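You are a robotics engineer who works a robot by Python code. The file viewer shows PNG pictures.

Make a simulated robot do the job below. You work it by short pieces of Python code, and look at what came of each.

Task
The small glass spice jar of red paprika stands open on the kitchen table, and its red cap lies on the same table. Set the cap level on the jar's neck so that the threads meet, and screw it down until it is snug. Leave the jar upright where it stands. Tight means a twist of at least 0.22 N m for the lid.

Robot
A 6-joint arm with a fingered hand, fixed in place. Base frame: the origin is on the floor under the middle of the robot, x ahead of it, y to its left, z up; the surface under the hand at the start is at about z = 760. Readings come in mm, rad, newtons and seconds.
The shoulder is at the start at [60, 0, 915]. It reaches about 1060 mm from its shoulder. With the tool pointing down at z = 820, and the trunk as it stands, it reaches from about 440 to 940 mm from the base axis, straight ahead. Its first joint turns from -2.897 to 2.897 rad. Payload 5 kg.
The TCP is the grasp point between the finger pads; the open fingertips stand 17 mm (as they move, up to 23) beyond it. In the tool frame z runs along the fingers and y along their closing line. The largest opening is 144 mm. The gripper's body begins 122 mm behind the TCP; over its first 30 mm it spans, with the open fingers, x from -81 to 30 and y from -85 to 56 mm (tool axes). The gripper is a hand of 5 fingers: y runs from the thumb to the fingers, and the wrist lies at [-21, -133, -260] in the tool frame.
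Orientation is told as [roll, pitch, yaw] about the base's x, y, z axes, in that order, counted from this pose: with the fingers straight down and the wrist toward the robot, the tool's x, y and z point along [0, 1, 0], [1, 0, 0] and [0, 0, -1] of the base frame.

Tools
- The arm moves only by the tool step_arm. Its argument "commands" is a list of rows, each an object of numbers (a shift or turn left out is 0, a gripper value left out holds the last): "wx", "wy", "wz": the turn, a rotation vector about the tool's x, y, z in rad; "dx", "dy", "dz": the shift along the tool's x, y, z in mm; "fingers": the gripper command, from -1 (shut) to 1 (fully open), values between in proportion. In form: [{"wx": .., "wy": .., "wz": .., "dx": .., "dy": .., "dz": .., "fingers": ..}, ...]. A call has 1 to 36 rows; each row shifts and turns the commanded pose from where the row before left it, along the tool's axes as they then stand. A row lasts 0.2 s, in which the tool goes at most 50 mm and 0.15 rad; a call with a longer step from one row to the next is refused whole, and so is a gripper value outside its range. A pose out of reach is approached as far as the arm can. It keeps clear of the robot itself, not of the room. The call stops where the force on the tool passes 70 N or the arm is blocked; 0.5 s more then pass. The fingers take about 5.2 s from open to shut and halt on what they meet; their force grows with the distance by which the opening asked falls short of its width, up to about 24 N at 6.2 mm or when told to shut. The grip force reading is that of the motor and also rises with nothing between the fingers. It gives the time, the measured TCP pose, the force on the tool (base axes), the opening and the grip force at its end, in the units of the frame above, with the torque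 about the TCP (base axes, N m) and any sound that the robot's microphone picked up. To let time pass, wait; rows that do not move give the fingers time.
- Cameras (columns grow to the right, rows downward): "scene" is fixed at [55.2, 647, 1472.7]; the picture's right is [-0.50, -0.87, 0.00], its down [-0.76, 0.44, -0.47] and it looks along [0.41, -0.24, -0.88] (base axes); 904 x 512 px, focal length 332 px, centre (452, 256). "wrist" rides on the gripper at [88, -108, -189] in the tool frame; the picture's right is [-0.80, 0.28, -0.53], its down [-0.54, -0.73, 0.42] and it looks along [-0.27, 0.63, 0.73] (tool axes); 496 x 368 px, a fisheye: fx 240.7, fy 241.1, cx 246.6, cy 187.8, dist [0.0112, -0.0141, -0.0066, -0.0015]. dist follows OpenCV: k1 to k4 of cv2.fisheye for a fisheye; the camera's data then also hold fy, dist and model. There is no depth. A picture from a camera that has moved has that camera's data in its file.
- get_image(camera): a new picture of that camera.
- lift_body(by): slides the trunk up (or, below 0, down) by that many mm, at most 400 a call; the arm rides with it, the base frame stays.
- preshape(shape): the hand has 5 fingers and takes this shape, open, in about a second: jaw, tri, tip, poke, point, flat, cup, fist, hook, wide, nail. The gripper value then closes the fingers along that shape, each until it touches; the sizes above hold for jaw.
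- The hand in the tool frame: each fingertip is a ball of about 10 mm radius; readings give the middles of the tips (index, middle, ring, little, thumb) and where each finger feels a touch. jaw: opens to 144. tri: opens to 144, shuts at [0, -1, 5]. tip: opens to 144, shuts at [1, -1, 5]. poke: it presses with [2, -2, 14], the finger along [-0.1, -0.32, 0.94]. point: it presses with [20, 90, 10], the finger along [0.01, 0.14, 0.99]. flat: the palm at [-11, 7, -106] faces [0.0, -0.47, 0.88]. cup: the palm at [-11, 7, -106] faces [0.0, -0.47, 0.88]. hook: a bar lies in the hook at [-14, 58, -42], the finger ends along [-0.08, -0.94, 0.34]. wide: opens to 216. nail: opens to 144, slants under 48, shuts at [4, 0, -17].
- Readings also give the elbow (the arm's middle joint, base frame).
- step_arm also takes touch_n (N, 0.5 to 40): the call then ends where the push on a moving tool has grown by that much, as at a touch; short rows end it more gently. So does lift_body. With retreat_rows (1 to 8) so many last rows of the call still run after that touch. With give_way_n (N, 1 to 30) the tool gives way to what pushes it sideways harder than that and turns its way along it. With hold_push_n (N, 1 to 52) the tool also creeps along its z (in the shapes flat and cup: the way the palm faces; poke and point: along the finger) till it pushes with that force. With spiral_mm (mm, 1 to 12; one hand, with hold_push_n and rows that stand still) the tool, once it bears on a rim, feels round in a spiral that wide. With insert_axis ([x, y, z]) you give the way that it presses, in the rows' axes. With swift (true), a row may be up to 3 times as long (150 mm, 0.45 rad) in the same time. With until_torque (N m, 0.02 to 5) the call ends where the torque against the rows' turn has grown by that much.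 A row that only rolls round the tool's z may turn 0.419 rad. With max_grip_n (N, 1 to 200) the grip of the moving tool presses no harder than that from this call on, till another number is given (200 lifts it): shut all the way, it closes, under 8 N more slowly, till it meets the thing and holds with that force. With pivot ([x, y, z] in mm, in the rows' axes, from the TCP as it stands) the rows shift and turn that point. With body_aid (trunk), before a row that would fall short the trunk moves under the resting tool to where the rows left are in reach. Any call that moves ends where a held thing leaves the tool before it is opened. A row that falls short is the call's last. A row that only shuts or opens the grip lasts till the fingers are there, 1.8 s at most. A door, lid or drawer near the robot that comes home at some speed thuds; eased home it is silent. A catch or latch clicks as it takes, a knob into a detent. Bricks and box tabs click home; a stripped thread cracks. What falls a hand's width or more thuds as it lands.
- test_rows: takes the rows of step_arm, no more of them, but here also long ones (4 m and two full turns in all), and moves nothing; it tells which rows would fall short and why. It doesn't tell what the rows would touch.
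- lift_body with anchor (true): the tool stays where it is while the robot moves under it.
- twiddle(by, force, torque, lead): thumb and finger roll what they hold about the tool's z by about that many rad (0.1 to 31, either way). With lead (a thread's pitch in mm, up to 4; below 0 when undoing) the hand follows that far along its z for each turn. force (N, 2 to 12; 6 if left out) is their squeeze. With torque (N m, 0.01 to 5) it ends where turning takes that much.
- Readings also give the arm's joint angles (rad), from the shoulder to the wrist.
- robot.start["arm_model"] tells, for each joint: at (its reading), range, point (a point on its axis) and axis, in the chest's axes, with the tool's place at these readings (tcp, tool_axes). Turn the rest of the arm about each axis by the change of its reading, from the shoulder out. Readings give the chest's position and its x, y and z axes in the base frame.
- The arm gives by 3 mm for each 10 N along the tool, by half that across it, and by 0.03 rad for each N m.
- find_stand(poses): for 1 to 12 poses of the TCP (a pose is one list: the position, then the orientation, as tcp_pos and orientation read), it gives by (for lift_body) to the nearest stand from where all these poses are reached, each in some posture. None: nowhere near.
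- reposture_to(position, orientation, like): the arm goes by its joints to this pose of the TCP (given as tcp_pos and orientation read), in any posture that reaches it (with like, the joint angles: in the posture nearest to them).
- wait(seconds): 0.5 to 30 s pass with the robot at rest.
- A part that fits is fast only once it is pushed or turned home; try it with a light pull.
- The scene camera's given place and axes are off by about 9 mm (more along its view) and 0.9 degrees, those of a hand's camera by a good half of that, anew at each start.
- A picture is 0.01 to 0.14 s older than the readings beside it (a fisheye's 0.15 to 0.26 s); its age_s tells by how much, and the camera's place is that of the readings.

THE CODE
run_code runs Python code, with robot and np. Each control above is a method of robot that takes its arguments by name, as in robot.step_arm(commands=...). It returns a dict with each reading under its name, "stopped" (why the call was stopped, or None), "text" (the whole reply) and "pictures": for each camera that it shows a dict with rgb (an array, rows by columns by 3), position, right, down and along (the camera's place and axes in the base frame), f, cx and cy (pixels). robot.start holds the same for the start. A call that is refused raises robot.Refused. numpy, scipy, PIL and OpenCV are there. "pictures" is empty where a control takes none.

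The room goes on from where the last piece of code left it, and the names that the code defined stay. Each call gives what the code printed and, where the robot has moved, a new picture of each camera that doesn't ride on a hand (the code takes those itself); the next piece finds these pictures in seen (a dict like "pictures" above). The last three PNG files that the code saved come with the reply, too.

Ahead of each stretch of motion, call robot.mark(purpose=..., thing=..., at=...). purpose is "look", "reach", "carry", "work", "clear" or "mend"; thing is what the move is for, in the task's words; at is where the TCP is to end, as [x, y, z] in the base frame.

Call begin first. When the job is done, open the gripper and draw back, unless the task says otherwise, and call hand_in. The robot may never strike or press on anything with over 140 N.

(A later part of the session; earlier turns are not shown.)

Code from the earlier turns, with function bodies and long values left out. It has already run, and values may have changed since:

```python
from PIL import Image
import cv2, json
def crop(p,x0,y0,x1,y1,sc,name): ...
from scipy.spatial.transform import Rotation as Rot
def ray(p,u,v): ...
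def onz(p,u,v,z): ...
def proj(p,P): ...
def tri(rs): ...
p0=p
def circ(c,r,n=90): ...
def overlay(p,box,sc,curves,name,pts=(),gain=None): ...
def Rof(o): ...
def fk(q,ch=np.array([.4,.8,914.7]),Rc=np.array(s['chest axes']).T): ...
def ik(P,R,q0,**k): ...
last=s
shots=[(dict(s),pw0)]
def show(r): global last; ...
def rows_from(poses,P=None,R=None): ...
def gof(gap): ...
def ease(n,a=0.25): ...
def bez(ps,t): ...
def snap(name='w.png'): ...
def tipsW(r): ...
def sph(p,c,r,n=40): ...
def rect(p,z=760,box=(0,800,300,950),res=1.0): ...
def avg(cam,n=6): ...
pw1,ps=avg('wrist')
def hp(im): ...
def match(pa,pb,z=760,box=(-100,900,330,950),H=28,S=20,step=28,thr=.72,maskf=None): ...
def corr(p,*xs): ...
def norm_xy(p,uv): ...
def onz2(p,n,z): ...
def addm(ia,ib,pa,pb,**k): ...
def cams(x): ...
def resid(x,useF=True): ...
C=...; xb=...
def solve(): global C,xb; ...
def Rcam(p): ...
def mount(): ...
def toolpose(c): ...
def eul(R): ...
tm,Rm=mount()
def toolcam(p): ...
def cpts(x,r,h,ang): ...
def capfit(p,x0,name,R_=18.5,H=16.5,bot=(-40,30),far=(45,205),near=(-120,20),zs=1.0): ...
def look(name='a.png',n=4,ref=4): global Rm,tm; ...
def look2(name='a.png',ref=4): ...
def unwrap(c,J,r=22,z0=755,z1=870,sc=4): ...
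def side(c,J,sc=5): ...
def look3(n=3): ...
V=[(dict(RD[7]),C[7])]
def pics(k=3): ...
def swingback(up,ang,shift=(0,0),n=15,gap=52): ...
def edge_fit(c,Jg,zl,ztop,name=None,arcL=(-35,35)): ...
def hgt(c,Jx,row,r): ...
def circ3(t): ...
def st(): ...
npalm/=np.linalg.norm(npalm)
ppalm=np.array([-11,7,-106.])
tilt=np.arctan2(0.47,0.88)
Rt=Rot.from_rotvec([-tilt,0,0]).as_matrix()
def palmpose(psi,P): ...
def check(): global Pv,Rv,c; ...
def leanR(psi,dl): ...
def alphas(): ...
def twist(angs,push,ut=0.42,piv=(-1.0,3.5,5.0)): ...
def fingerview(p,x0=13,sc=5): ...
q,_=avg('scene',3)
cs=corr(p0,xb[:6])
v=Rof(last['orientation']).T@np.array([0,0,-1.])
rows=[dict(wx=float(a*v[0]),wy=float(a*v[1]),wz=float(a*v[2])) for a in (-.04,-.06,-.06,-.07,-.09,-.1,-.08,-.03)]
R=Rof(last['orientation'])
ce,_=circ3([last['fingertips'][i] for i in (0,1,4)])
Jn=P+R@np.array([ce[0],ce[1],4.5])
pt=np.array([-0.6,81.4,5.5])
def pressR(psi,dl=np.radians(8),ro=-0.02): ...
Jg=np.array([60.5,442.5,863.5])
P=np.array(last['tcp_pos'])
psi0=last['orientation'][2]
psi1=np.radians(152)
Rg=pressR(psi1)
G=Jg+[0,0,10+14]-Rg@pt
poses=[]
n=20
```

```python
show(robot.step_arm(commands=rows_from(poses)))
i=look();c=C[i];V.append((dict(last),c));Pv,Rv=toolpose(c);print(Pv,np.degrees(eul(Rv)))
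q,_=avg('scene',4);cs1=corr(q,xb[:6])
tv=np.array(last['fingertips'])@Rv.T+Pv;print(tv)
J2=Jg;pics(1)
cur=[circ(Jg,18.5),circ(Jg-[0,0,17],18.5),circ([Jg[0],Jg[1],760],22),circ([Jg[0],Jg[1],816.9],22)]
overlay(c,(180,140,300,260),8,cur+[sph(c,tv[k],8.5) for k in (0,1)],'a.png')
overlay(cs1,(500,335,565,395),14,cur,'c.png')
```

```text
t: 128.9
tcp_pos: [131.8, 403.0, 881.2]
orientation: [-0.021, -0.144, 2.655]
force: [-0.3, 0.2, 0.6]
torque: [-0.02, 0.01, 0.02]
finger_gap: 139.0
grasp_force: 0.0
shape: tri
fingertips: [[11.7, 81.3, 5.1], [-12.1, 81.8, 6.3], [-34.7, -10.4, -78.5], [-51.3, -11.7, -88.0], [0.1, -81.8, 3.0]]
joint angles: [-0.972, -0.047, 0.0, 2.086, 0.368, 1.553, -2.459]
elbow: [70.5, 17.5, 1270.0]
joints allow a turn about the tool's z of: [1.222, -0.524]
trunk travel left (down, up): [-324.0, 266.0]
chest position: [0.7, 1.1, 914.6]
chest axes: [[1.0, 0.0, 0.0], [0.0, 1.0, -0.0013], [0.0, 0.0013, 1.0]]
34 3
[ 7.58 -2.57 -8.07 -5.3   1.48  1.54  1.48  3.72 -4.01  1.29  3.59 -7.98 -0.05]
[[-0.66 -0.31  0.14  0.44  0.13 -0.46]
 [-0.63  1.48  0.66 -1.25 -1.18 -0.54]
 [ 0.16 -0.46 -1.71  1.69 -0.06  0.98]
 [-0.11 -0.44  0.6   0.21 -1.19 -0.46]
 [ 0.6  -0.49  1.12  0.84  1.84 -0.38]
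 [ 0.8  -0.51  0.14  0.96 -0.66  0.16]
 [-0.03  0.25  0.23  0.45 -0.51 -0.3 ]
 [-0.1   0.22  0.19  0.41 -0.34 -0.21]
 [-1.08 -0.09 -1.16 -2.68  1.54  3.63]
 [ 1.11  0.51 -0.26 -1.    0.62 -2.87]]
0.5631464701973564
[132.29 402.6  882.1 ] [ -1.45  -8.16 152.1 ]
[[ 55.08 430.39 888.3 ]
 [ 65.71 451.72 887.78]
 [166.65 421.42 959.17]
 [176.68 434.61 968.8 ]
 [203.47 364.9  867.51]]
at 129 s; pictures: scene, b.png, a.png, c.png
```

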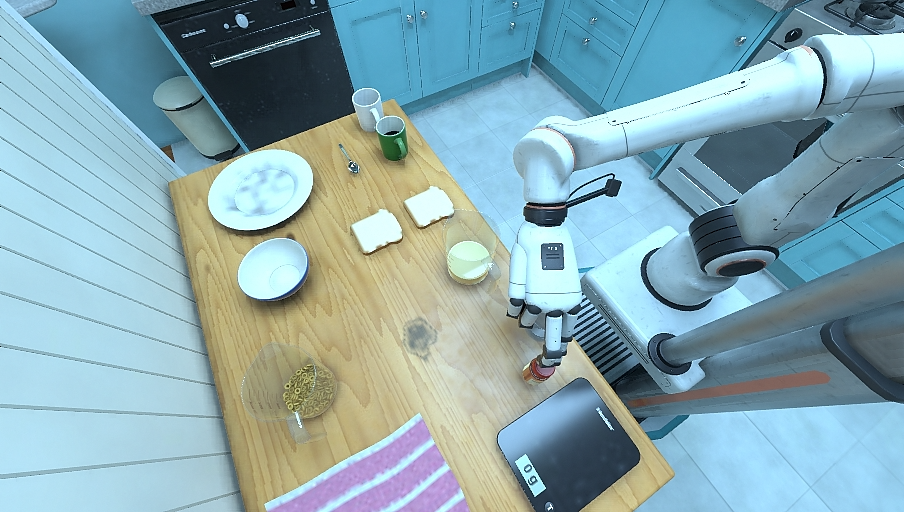

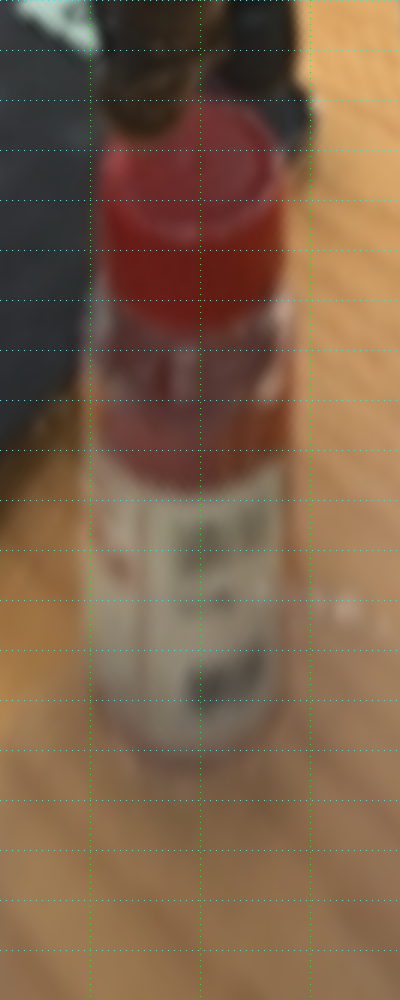

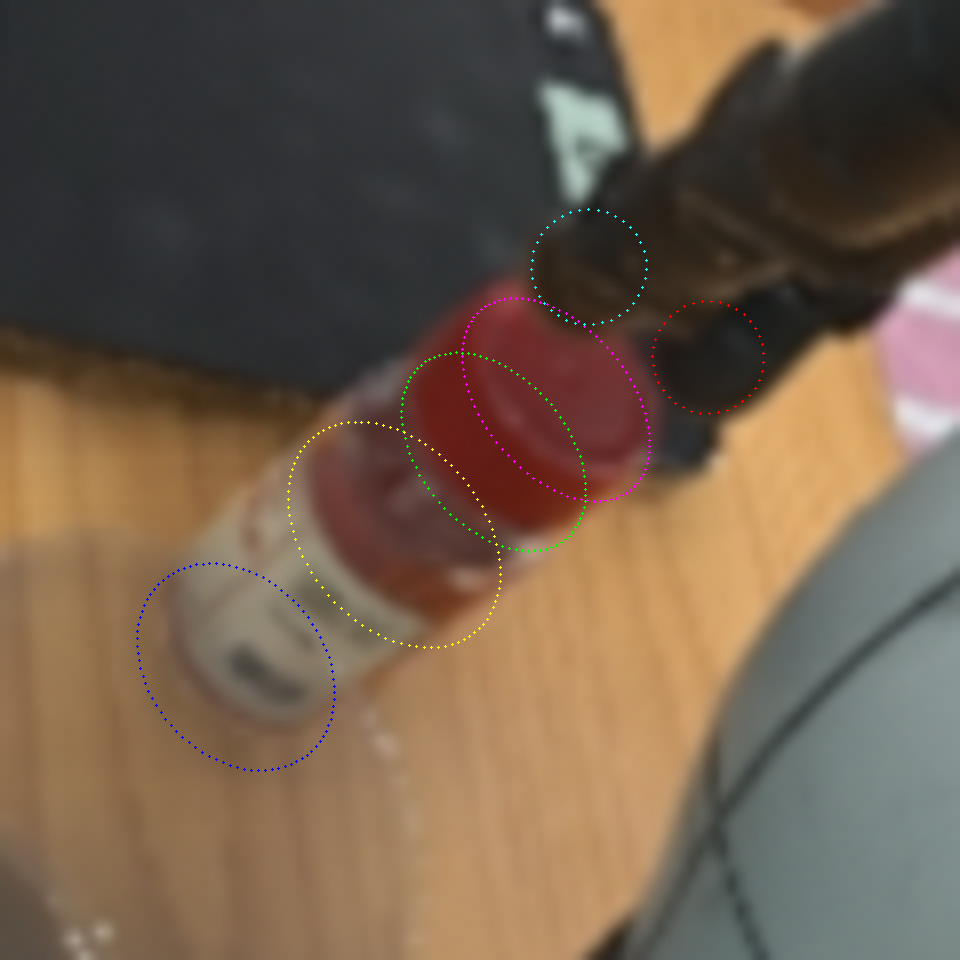

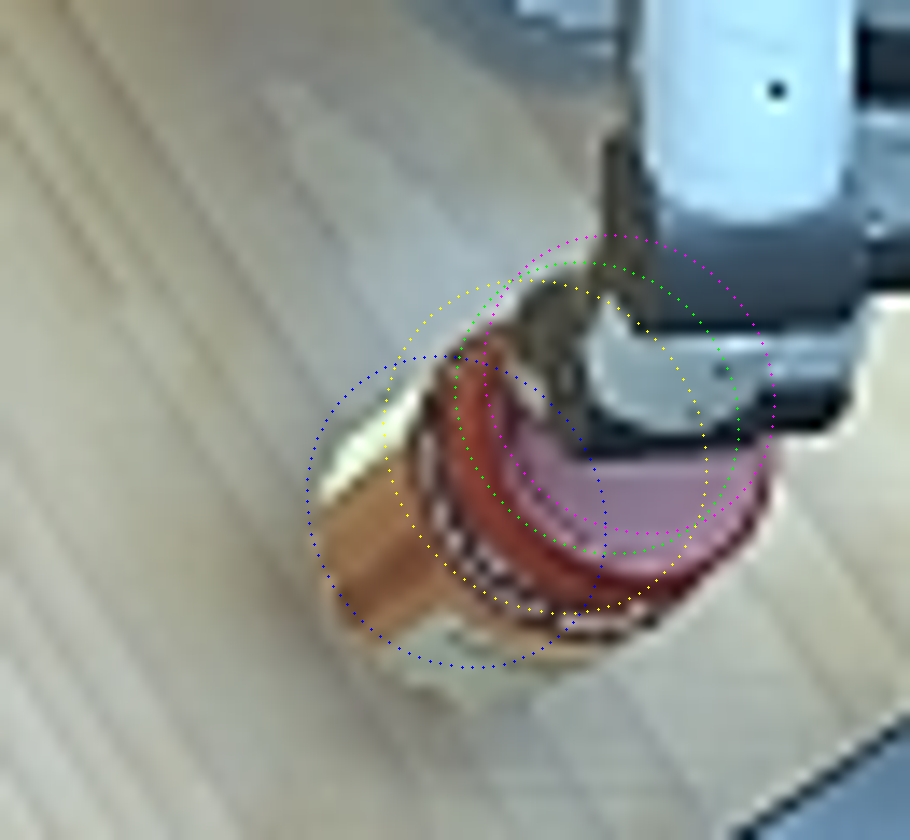

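```python
robot.mark(purpose='work',thing='red cap',at=[128,406,865])
Jg=np.array([55.9,444.9,863.5]);J2=Jg
P=np.array(last['tcp_pos']);R=Rof(last['orientation'])
poses=[(P+np.array([-3.9*min(1,k/3),3.4*min(1,k/3),-z]),R,None) for k,z in enumerate((3,7,10,12,14,16,18),1)]
show(robot.step_arm(commands=rows_from(poses),touch_n=3))
def chk():
    global c,Pv,Rv
    c=look3();Pv,Rv=toolpose(c);tv=np.array(last['fingertips'])@Rv.T+Pv;print('tips',tv[[0,1,4]],'mid',tv[:2].mean(0))
    cur=[circ(Jg,18.5),circ(Jg-[0,0,17],18.5),circ([Jg[0],Jg[1],760],22),circ([Jg[0],Jg[1],816.9],22)]
    overlay(c,(190,135,310,255),8,cur+[sph(c,tv[k],8.5) for k in (0,1)],'a.png');pics(2)
chk()
```

```text
t: 130.8
tcp_pos: [126.7, 406.6, 867.5]
orientation: [-0.021, -0.145, 2.655]
force: [0.4, 0.2, 1.0]
torque: [0.05, 0.08, -0.03]
finger_gap: 139.0
grasp_force: 0.0
shape: tri
fingertips: [[11.7, 81.3, 5.1], [-12.1, 81.8, 6.3], [-34.7, -10.4, -78.5], [-51.3, -11.7, -88.0], [0.1, -81.8, 3.0]]
touch: [-, [-6.2, 84.6, 16.7], -, -, -]
joint angles: [-0.984, -0.03, 0.0, 2.103, 0.396, 1.515, -2.463]
elbow: [77.9, 24.0, 1270.9]
joints allow a turn about the tool's z of: [1.047, -0.524]
trunk travel left (down, up): [-324.0, 266.0]
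chest position: [0.7, 1.1, 914.6]
chest axes: [[1.0, 0.0, 0.0], [0.0, 1.0, -0.0013], [0.0, 0.0013, 1.0]]
stopped in row 7: the force on the tool changed by as much as was asked; the commanded pose now lies on the row's line, as far along as the tool got
vis [128.31 407.16 867.11] [ -1.36  -8.37 151.87]
tips [[ 51.23 435.24 873.62]
 [ 61.94 456.52 873.07]
 [199.28 369.18 852.22]] mid [ 56.59 445.88 873.35]
at 131 s; pictures: scene, a.png, b.png, c.png
```

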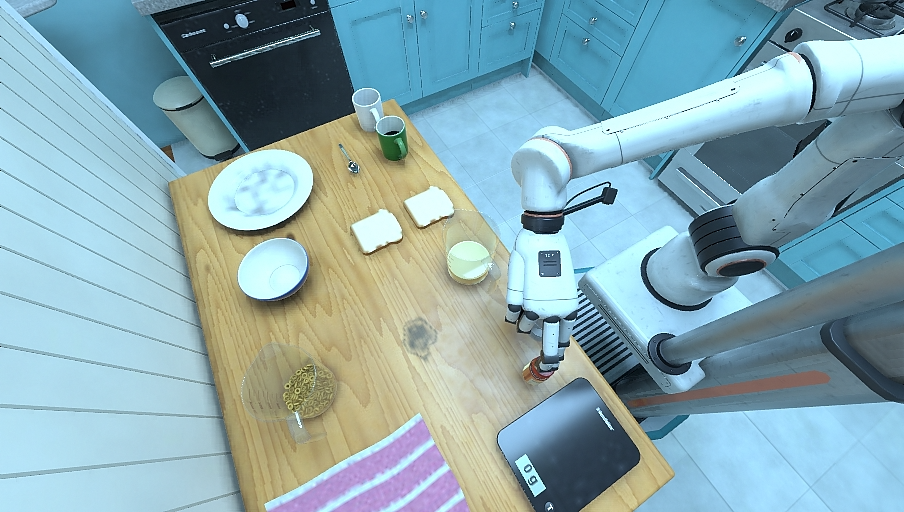

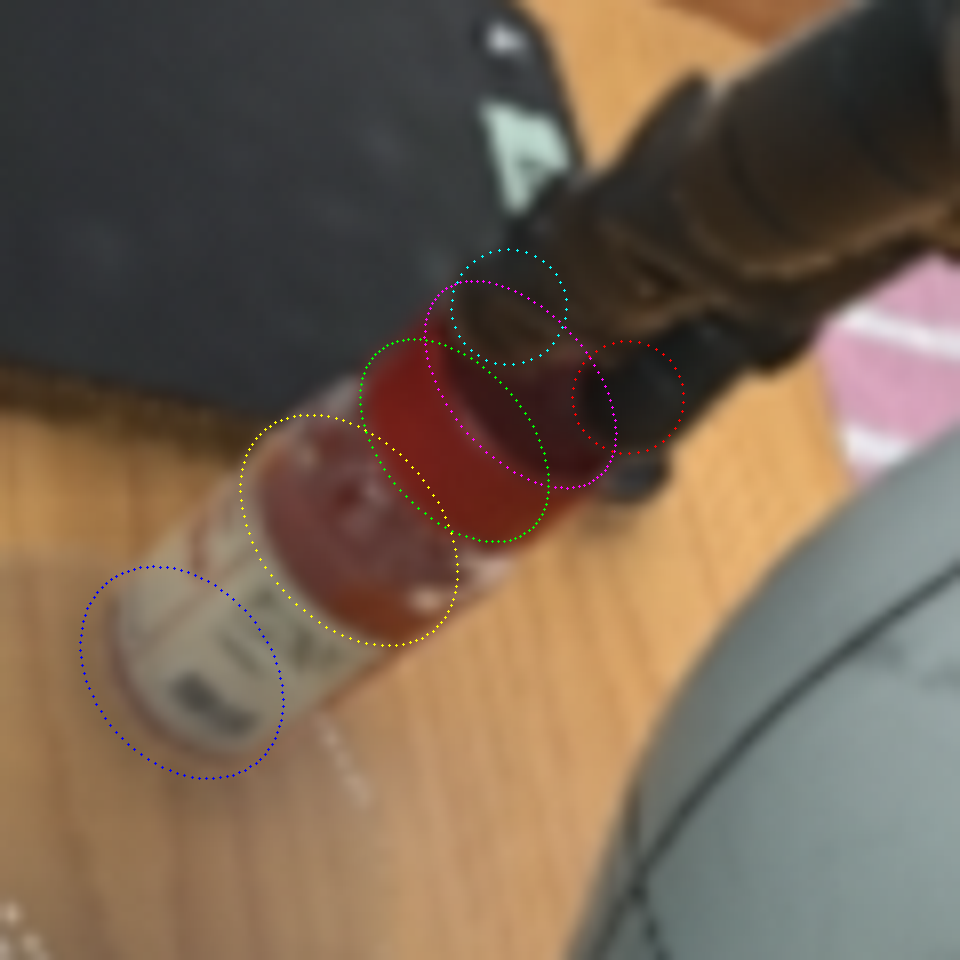

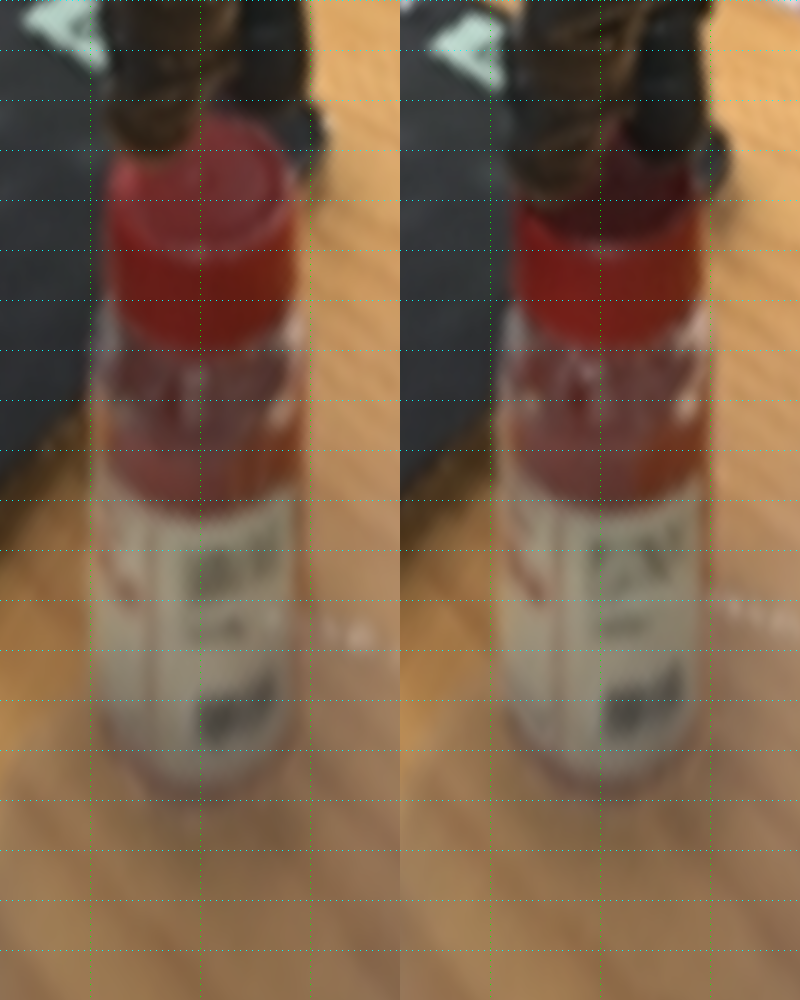

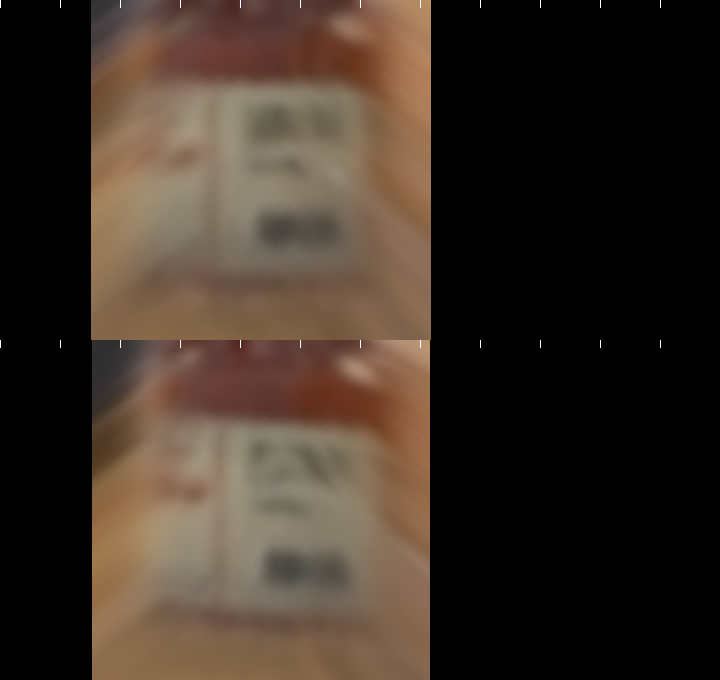

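```python
vax=Rof(last['orientation']).T@np.array([0,0,-1.]);vl=[float(v) for v in vax]
def jt(r=None):
    r=r or last;R=Rof(r['orientation']);m=np.mean([r['fingertips'][0],r['fingertips'][1]],0);rr=R@m+[0,0,-9]
    F=np.array(r['force']);T=np.array(r['torque'])-np.cross(rr/1000,F);print('about cap',T,'F tool-ish',Rof([0,0,r['orientation'][2]]).T@F);return T
show(robot.step_arm(commands=[dict(wz=0.0)]*4,hold_push_n=28,insert_axis=vl));jt();chk()
```

```text
t: 132.1
tcp_pos: [127.7, 407.8, 860.9]
orientation: [-0.028, -0.202, 2.651]
force: [0.3, -0.4, 18.9]
mean force: [0.61, -0.53, 14.05]
torque: [0.89, 1.51, 0.02]
finger_gap: 137.2
grasp_force: 0.0
shape: tri
fingertips: [[11.9, 83.3, 4.0], [-12.2, 85.8, 4.1], [-34.7, -10.4, -78.5], [-51.3, -11.7, -88.0], [0.1, -81.8, 3.0]]
touch: [[12.9, 80.7, 11.5], [-6.1, 90.1, 15.2], -, -, -]
joint angles: [-0.956, -0.002, 0.0, 2.121, 0.447, 1.525, -2.534]
elbow: [82.2, 27.0, 1268.5]
joints allow a turn about the tool's z of: [1.047, -0.524]
trunk travel left (down, up): [-324.0, 266.0]
chest position: [-1.2, 1.1, 915.0]
chest axes: [[1.0, 0.0, 0.0], [0.0, 1.0, -0.0006], [0.0, 0.0006, 1.0]]
about cap [0.14 0.12 0.  ] F tool-ish [  0.21  -0.45 -18.9 ]
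vis [127.83 408.26 861.95] [ -1.77 -11.84 151.73]
tips [[ 49.67 436.94 874.78]
 [ 59.04 459.25 875.92]
 [197.79 370.63 842.23]] mid [ 54.35 448.1  875.35]
at 132 s; pictures: scene, a.png, b.png, c.png
```

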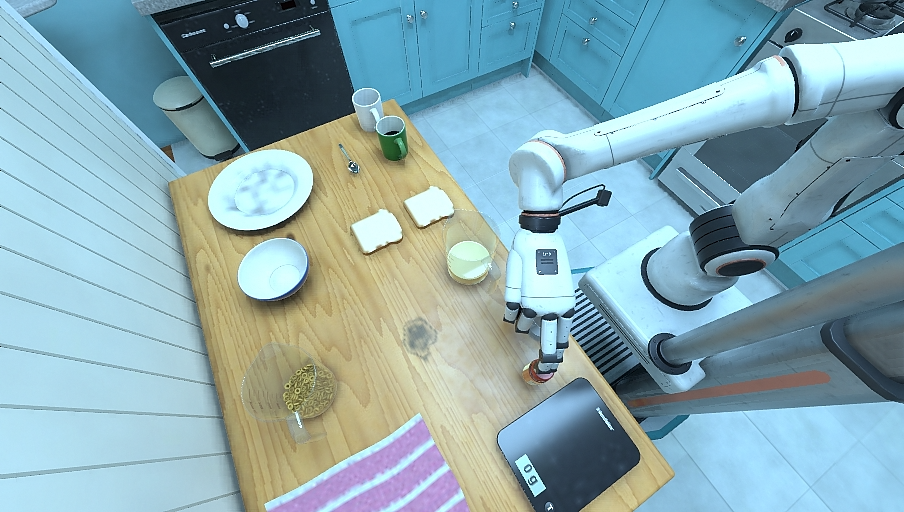

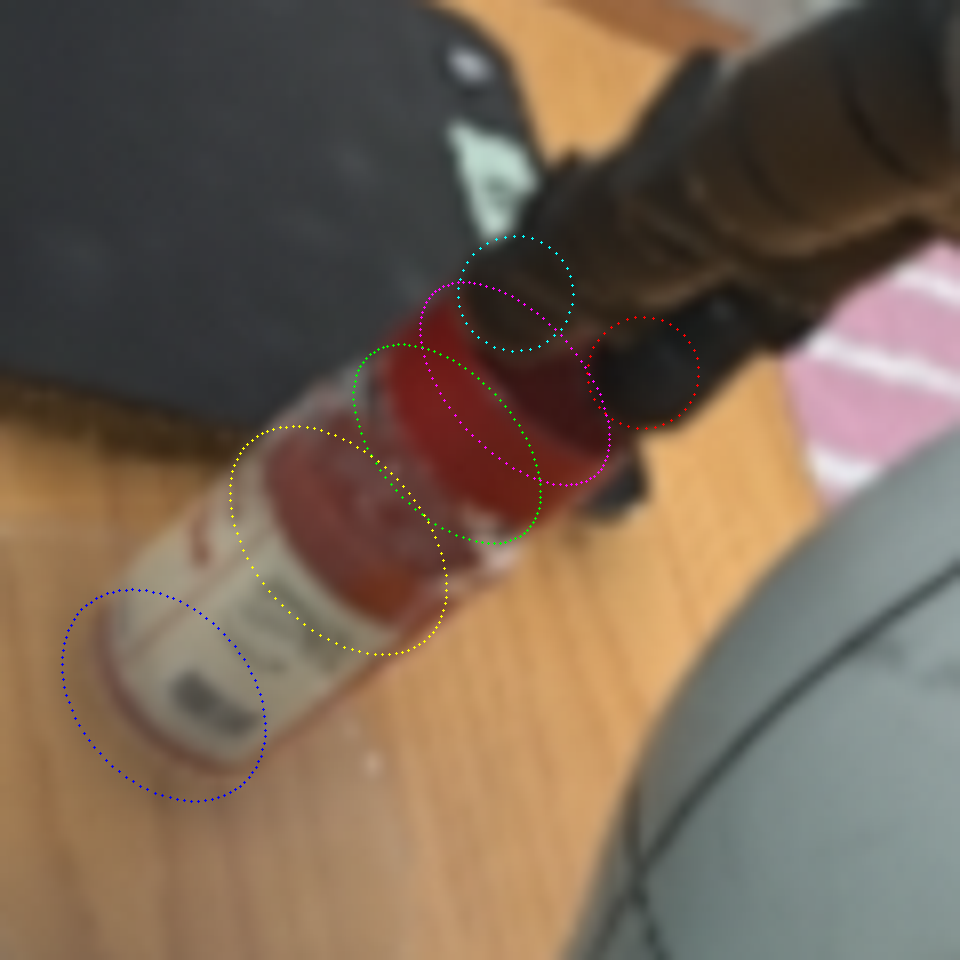

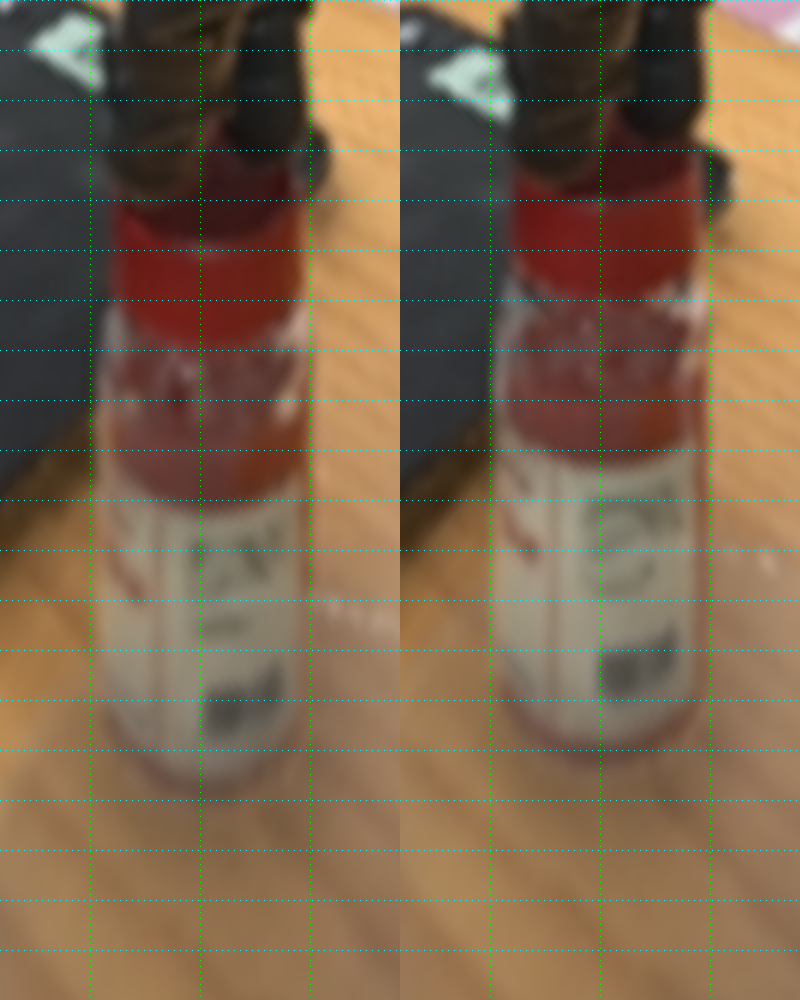

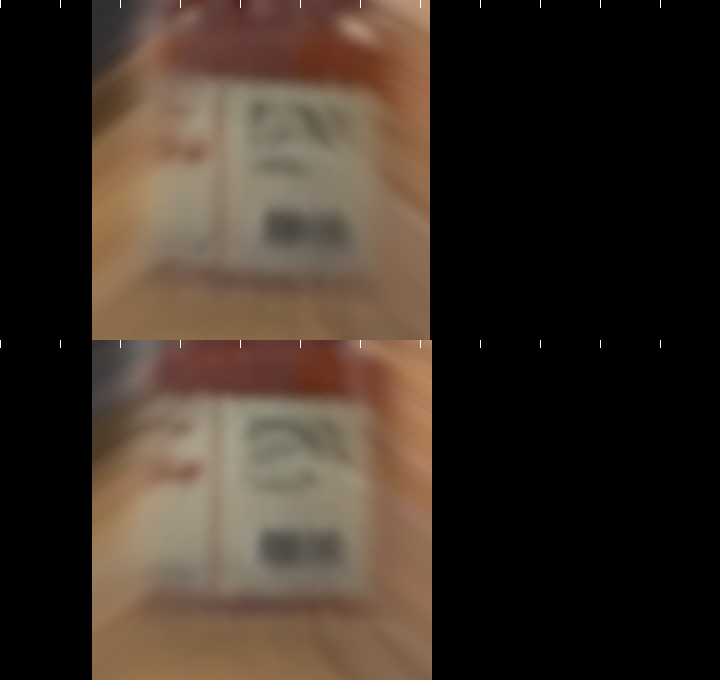

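```python
def press(push,back=0,sx=0,rx=0,ry=0,angs=None,n=4):
    R=Rof(last['orientation']);Rh=Rof([0,0,last['orientation'][2]]);v=R.T@np.array([0,0,-1.])
    angs=angs or [0]*n;n=len(angs)
    d=R.T@Rh@np.array([sx,-back,0.])/n;w=R.T@Rh@np.array([rx,ry,0.])/n
    m=np.mean([last['fingertips'][0],last['fingertips'][1]],0)+9*v
    rows=[{k:float(x) for k,x in zip(('dx','dy','dz','wx','wy','wz'),np.r_[d,w+a*v])} for a in angs]
    show(robot.step_arm(commands=rows,hold_push_n=push,insert_axis=[float(x) for x in v],pivot=[float(x) for x in m]));jt()
press(20,back=6.5,sx=1.0);chk()
```

```text
t: 133.7
tcp_pos: [131.4, 404.2, 861.7]
orientation: [-0.03, -0.201, 2.653]
force: [-2.3, 0.4, 17.9]
torque: [0.86, 1.41, 0.05]
finger_gap: 138.4
grasp_force: 0.1
shape: tri
fingertips: [[13.1, 81.2, 5.6], [-13.0, 85.0, 5.7], [-34.7, -10.4, -78.5], [-51.3, -11.7, -88.0], [0.1, -81.8, 3.0]]
touch: [[12.8, 78.5, 15.1], [-6.6, 89.1, 15.7], -, -, -]
joint angles: [-0.944, -0.007, 0.0, 2.122, 0.436, 1.539, -2.545]
elbow: [81.9, 30.6, 1269.6]
joints allow a turn about the tool's z of: [1.047, -0.524]
trunk travel left (down, up): [-324.0, 266.0]
chest position: [-1.5, 1.3, 914.9]
chest axes: [[1.0, 0.0001, 0.0002], [-0.0001, 1.0, -0.0007], [-0.0002, 0.0007, 1.0]]
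about cap [ 0.17  0.11 -0.01] F tool-ish [  0.73   2.22 -17.9 ]
vis [131.7  404.3  861.85] [ -1.74 -11.54 151.86]
tips [[ 54.4  431.   872.21]
 [ 63.54 455.7  873.65]
 [201.84 366.77 842.55]] mid [ 58.97 443.35 872.93]
at 134 s; pictures: scene, a.png, b.png, c.png
```

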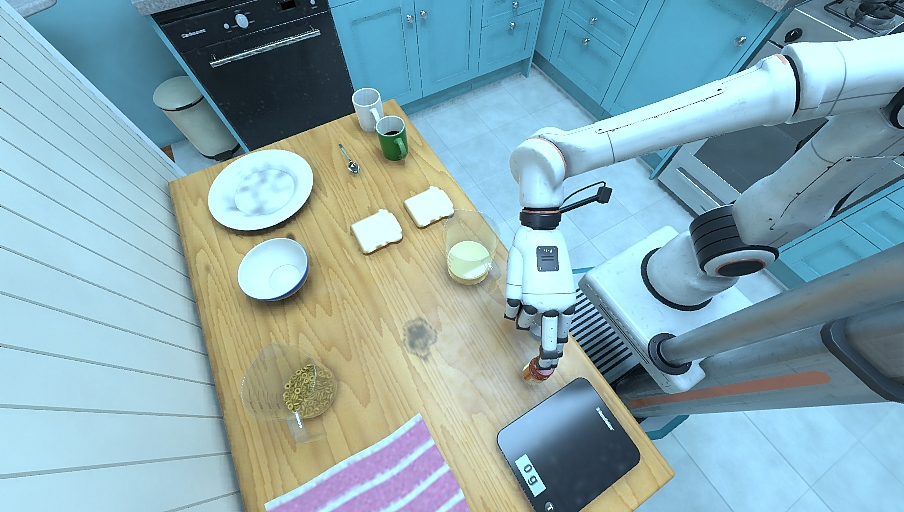

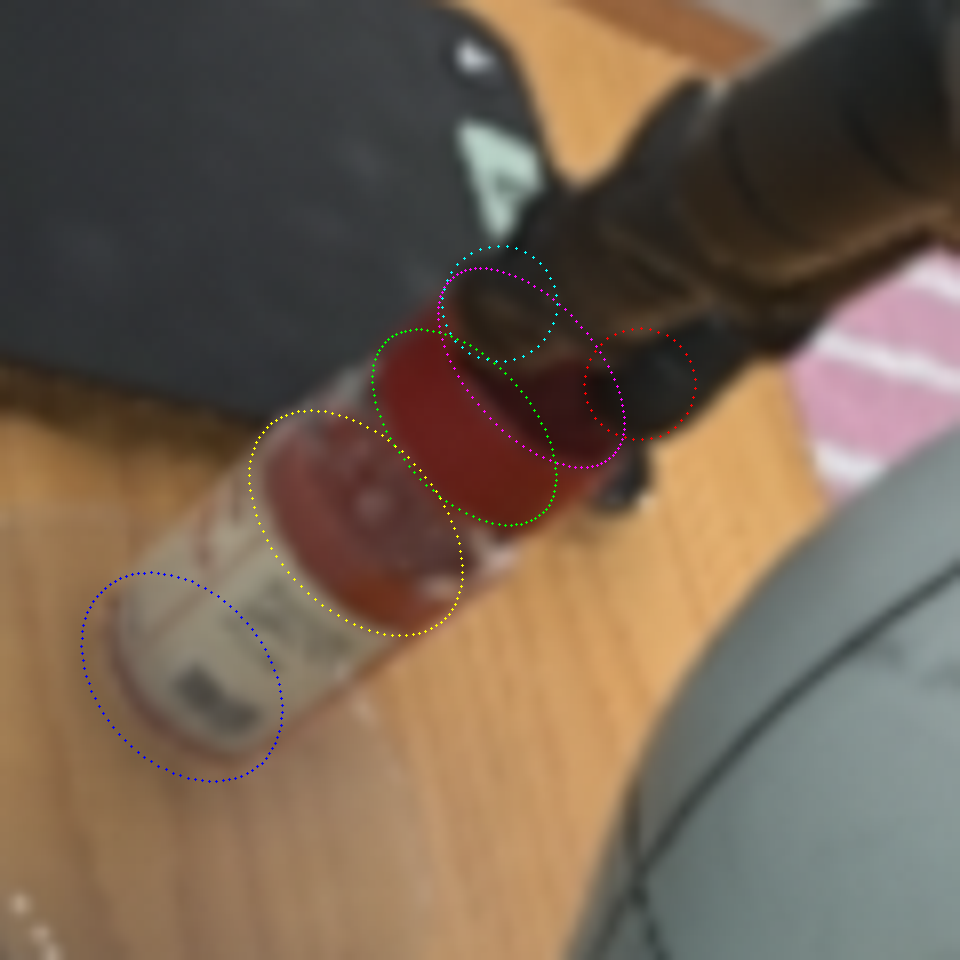

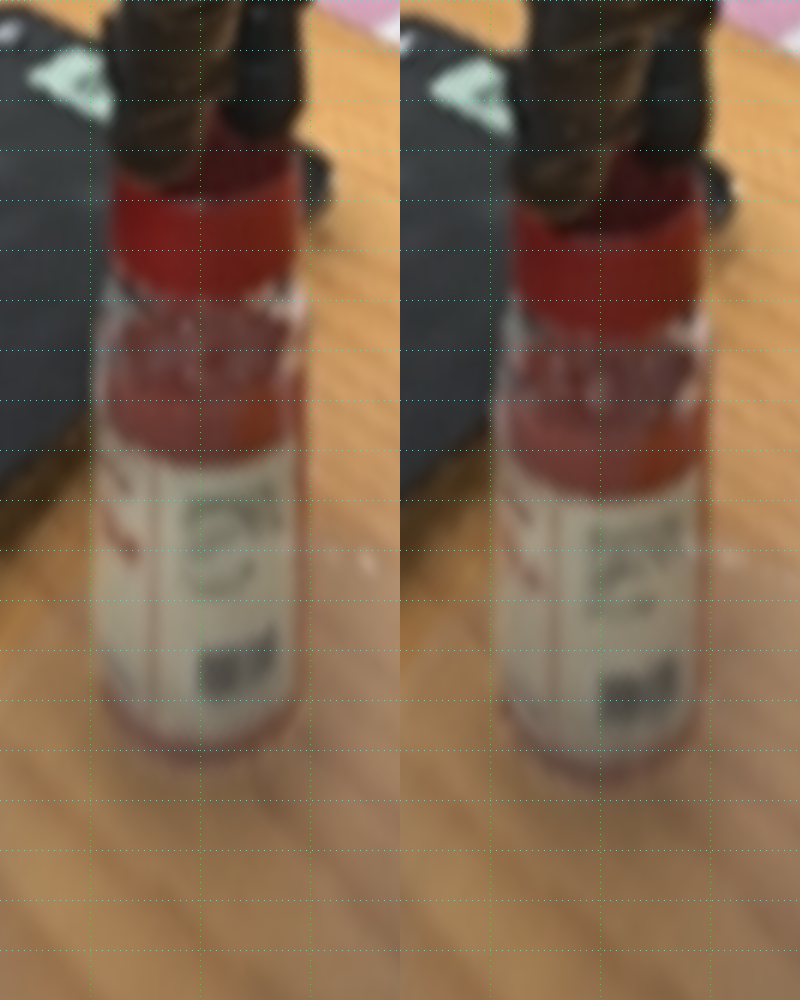

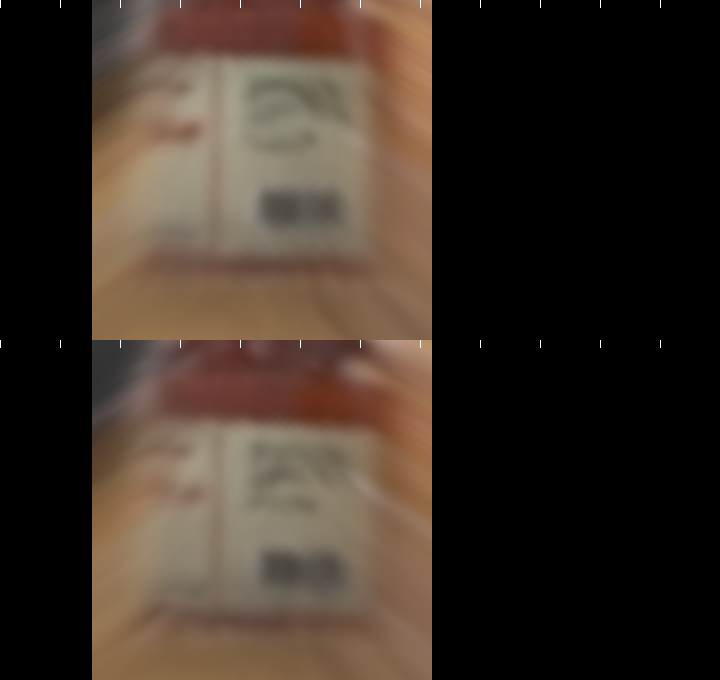

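```python
robot.mark(purpose='mend',thing='red cap',at=[128,406,875])
press(1.0,back=-5.0,n=5)
Jc=np.array([55.5,446,862])
eu=np.array([0,np.cos(tilt),np.sin(tilt)])
for nm,pc in (('prox',np.array([-2,7,-106.])+68*eu+7*npalm),('mcp',np.array([-11,7,-106.])+30*eu+3*npalm),('palm',ppalm)):
  for psis in ((105,90,75),(115,100,85),(125,110,95),(150,135,120),(165,150,135)):
    ps=[]
    for psi in psis:
        R=Rof([0,0,np.radians(psi)])@Rt;ps.append([float(v) for v in np.r_[Jc-R@pc,eul(R)]])
    print(nm,psis,robot.find_stand(poses=ps)['text'])
```

```text
t: 135.2
tcp_pos: [128.8, 406.7, 868.4]
orientation: [-0.023, -0.159, 2.652]
force: [-0.6, 0.6, 5.2]
torque: [0.14, 0.27, -0.05]
finger_gap: 136.9
grasp_force: 0.2
shape: tri
fingertips: [[12.2, 79.1, 5.5], [-11.9, 77.9, 6.4], [-34.7, -10.4, -78.5], [-51.3, -11.7, -88.0], [-1.0, -82.8, 3.5]]
touch: [-, [-6.9, 81.0, 18.1], -, -, -]
joint angles: [-0.976, -0.028, 0.0, 2.105, 0.403, 1.524, -2.477]
elbow: [75.1, 25.2, 1268.5]
joints allow a turn about the tool's z of: [1.047, -0.524]
trunk travel left (down, up): [-324.0, 266.0]
chest position: [0.3, 1.8, 914.8]
chest axes: [[1.0, 0.0, 0.0001], [0.0, 1.0, -0.0012], [-0.0001, 0.0012, 1.0]]
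about cap [-0.05 -0.09 -0.03] F tool-ish [-0.25  0.81 -5.2 ]
prox (105, 90, 75) by: None
prox (115, 100, 85) by: -300.0
prox (125, 110, 95) by: -300.0
prox (150, 135, 120) by: -200.0
prox (165, 150, 135) by: 0.0
mcp (105, 90, 75) by: -200.0
mcp (115, 100, 85) by: -200.0
mcp (125, 110, 95) by: -200.0
mcp (150, 135, 120) by: -100.0
mcp (165, 150, 135) by: 0.0
palm (105, 90, 75) by: -200.0
palm (115, 100, 85) by: -200.0
palm (125, 110, 95) by: -200.0
palm (150, 135, 120) by: 0.0
palm (165, 150, 135) by: 0.0
at 136 s; pictures: scene
```

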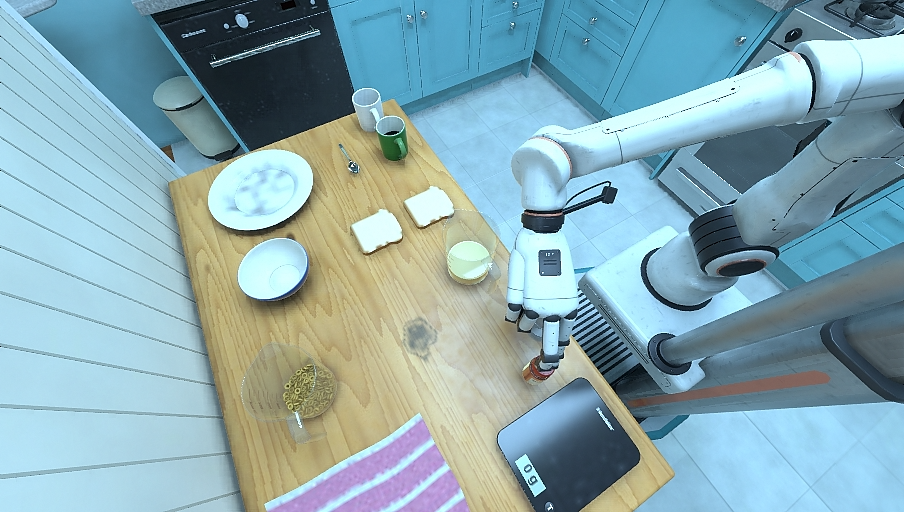

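```python
robot.mark(purpose='mend',thing='red cap',at=[110,415,940])
P=np.array(last['tcp_pos']);R=Rof(last['orientation'])
poses=[(P+np.array(d_),R,None) for d_ in ((-1,.5,3),(-2,1,8),(-4,2,22),(-9,5,44),(-15,8,62),(-18,9,70))]
show(robot.step_arm(commands=rows_from(poses)))
show(robot.preshape(shape='flat'))
c=look3();crop(c,0,0,496,368,2,'w.png')
ft=np.array(last['fingertips']);print(np.c_[ft[:,0],ft@eu,(ft-ppalm)@npalm]);print('cam',tm[0],tm@eu,(tm-ppalm)@npalm,'palm u',ppalm@eu)
q,_=avg('scene',3);crop(q,460,180,680,440,4,'c.png')
```

```text
t: 137.6
tcp_pos: [111.4, 414.3, 936.4]
orientation: [-0.023, -0.143, 2.655]
force: [-0.1, 0.5, 0.9]
torque: [-0.01, 0.0, -0.05]
finger_gap: 138.1
grasp_force: 0.1
shape: tri
fingertips: [[12.2, 79.1, 5.5], [-11.5, 82.0, 6.1], [-34.7, -10.4, -78.5], [-51.3, -11.7, -88.0], [-1.0, -82.8, 3.5]]
joint angles: [-1.03, -0.099, 0.0, 1.997, 0.325, 1.627, -2.344]
elbow: [62.7, 3.9, 1271.9]
joints allow a turn about the tool's z of: [1.222, -0.524]
trunk travel left (down, up): [-324.0, 266.0]
chest position: [0.2, 1.9, 914.9]
chest axes: [[1.0, 0.0, 0.0001], [0.0, 1.0, -0.0013], [-0.0001, 0.0013, 1.0]]
t: 138.5
tcp_pos: [111.0, 414.4, 936.3]
orientation: [-0.02, -0.144, 2.656]
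force: [0.3, 0.9, 0.4]
torque: [0.02, 0.04, 0.04]
finger_gap: 0.2
grasp_force: 0.1
shape: flat
fingertips: [[16.4, 131.4, -27.4], [-15.4, 145.5, -22.3], [-46.2, 132.4, -26.4], [-78.6, 98.6, -43.1], [66.0, 74.4, -64.2]]
joint angles: [-1.028, -0.098, 0.0, 1.997, 0.326, 1.63, -2.347]
elbow: [60.1, 4.7, 1268.8]
trunk travel left (down, up): [-324.0, 266.0]
chest position: [0.2, 1.9, 914.9]
chest axes: [[1.0, 0.0, 0.0001], [0.0, 1.0, -0.0013], [-0.0001, 0.0013, 1.0]]
vis [111.81 413.52 936.51] [ -1.2   -8.27 151.91]
[[ 16.4  103.    10.73]
 [-15.4  117.84   8.58]
 [-46.2  104.35  11.14]
 [-78.6   66.67  12.33]
 [ 66.    35.38   5.12]]
cam 83.96359121898443 -189.37076760316964 -18.320017972268065 palm u -43.7629640909103
at 138 s; pictures: scene, w.png, c.png
```

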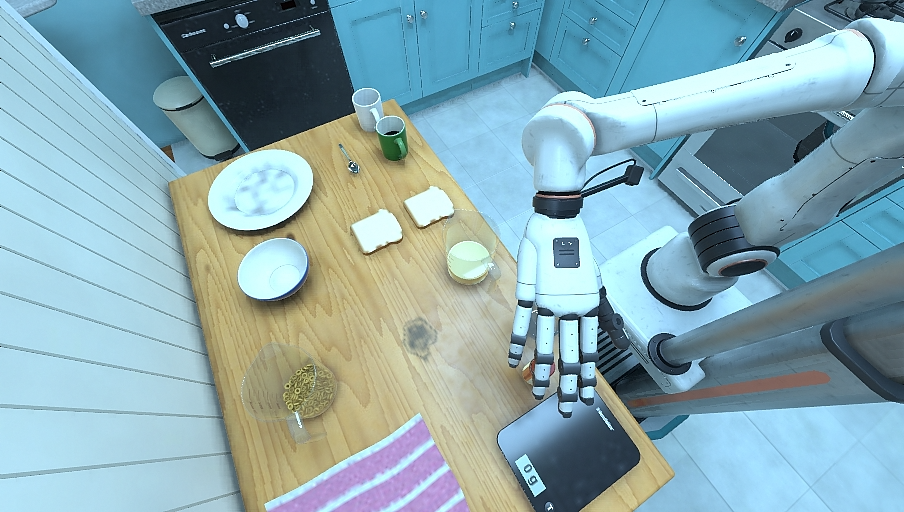

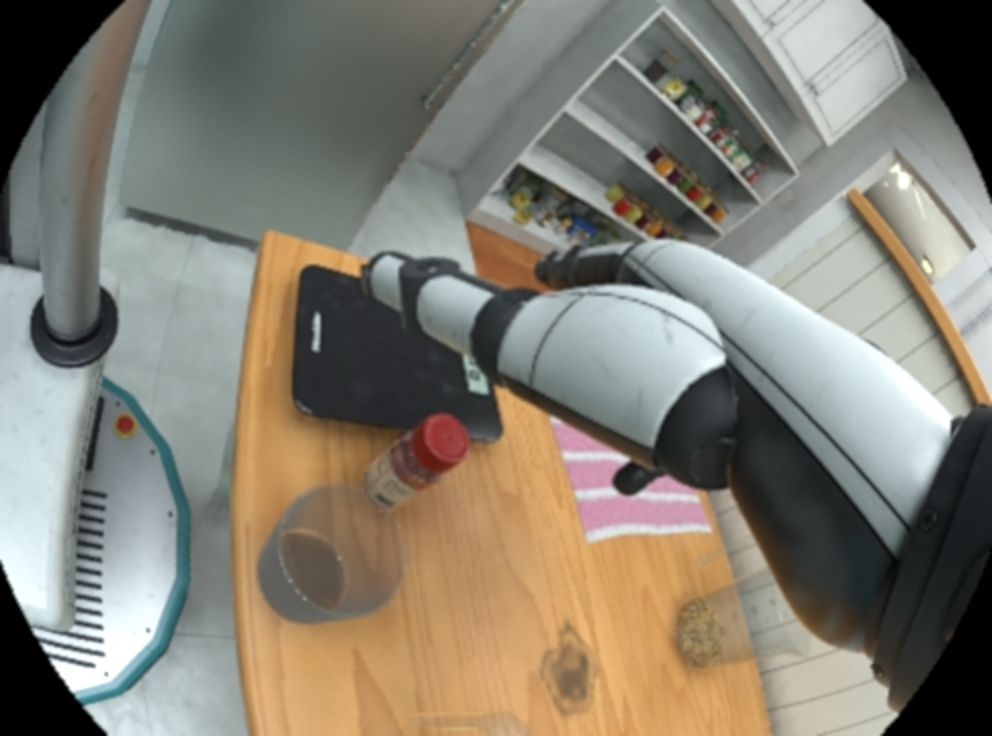

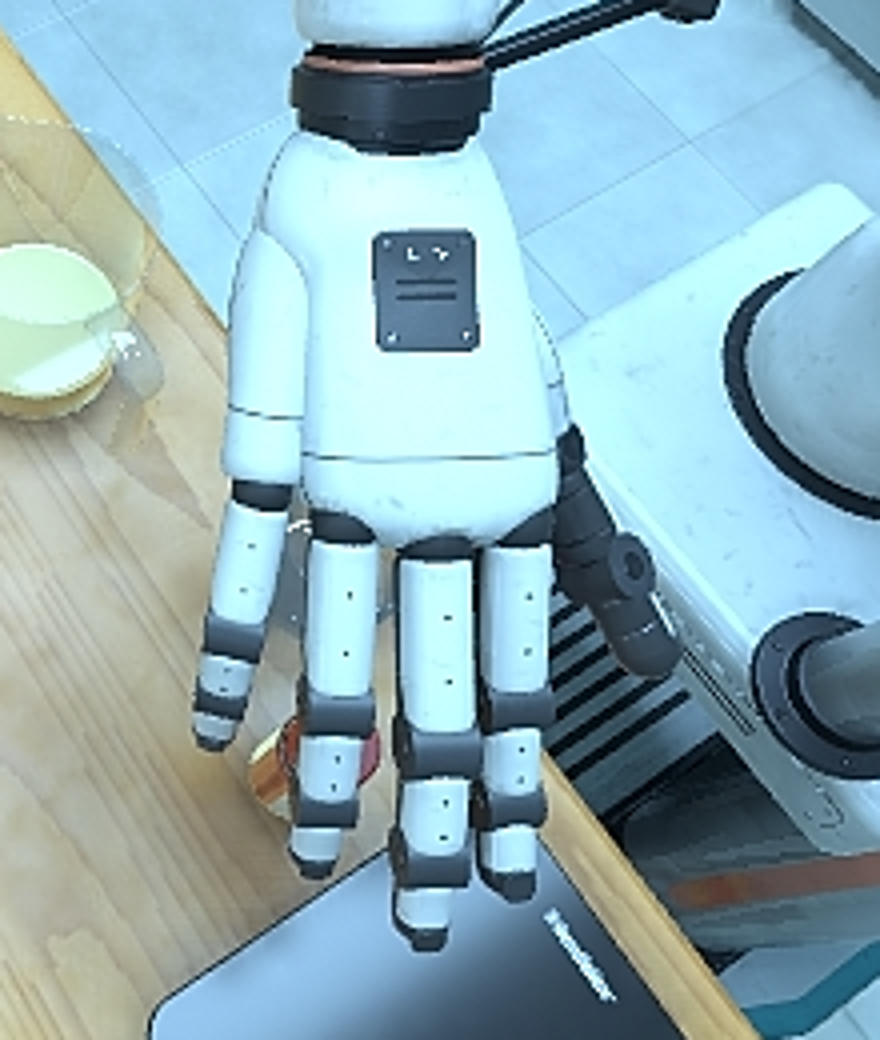

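```python
pf_=c;tc_=toolcam(c);ex=np.array([1.,0,0])
def H(x,u,h): return np.multiply.outer(x,ex)+np.multiply.outer(u,eu)+np.multiply.outer(np.array(h)+ppalm@npalm,npalm)
def levelview(p,az=(-5,110),el=(-0.35,0.75),sc=600,marks=()):
    cc_=toolcam(p);A,E=np.meshgrid(np.arange(np.radians(az[0]),np.radians(az[1]),1/sc),np.arange(el[0],el[1],1/sc))
    D=np.multiply.outer(np.cos(A),eu)-np.multiply.outer(np.sin(A),ex)+np.multiply.outer(E,npalm)
    uv=proj(cc_,tm+100*D.reshape(-1,3)).reshape(*A.shape,2).astype(np.float32)
    im=cv2.remap((255*(p['rgb']/255.)**0.6).astype(np.uint8),uv[...,0],uv[...,1],cv2.INTER_CUBIC)
    for e in np.arange(-.3,.75,.1):
        y=int((e-el[0])*sc)
        if 0<=y<im.shape[0]: im[y,::10]=(0,255,255);cv2.putText(im,'%.1f'%e,(2,y),0,.4,(255,0,0))
    for a in range(0,az[1],10):
        x=int(np.radians(a-az[0])*sc)
        if 0<=x<im.shape[1]: im[::10,x]=(0,255,255);cv2.putText(im,str(a),(x,12),0,.4,(255,0,0))
    for P in marks:
        d=P-tm;r=np.hypot(d[0],d@eu);cv2.circle(im,(int((np.arctan2(-d[0],d@eu)-np.radians(az[0]))*sc),int((d@npalm/r-el[0])*sc)),3,(255,0,255),-1)
    return im
Image.fromarray(levelview(c,marks=list(ft)+[ppalm])).save('a.png')
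Gr,e=tri([ray(cs,550.5,312.2),ray(c,171,274.5)]);print(Gr,e)
Jt=onz(c,223,218.5,863);print(Jt)
overlay(c,(115,195,255,320),7,[circ(Gr,38),circ([Gr[0],Gr[1],760],30),circ(Jt,18.5),circ([Jt[0],Jt[1],816.9],22),circ([Jt[0],Jt[1],760],22)],'b.png')
```

```text
[130.95 369.94 850.2 ] [np.float64(0.3967030035732722), np.float64(0.3967030035731826)]
[ 56.11 445.75 863.  ]
at 138 s; pictures: a.png, b.png
```

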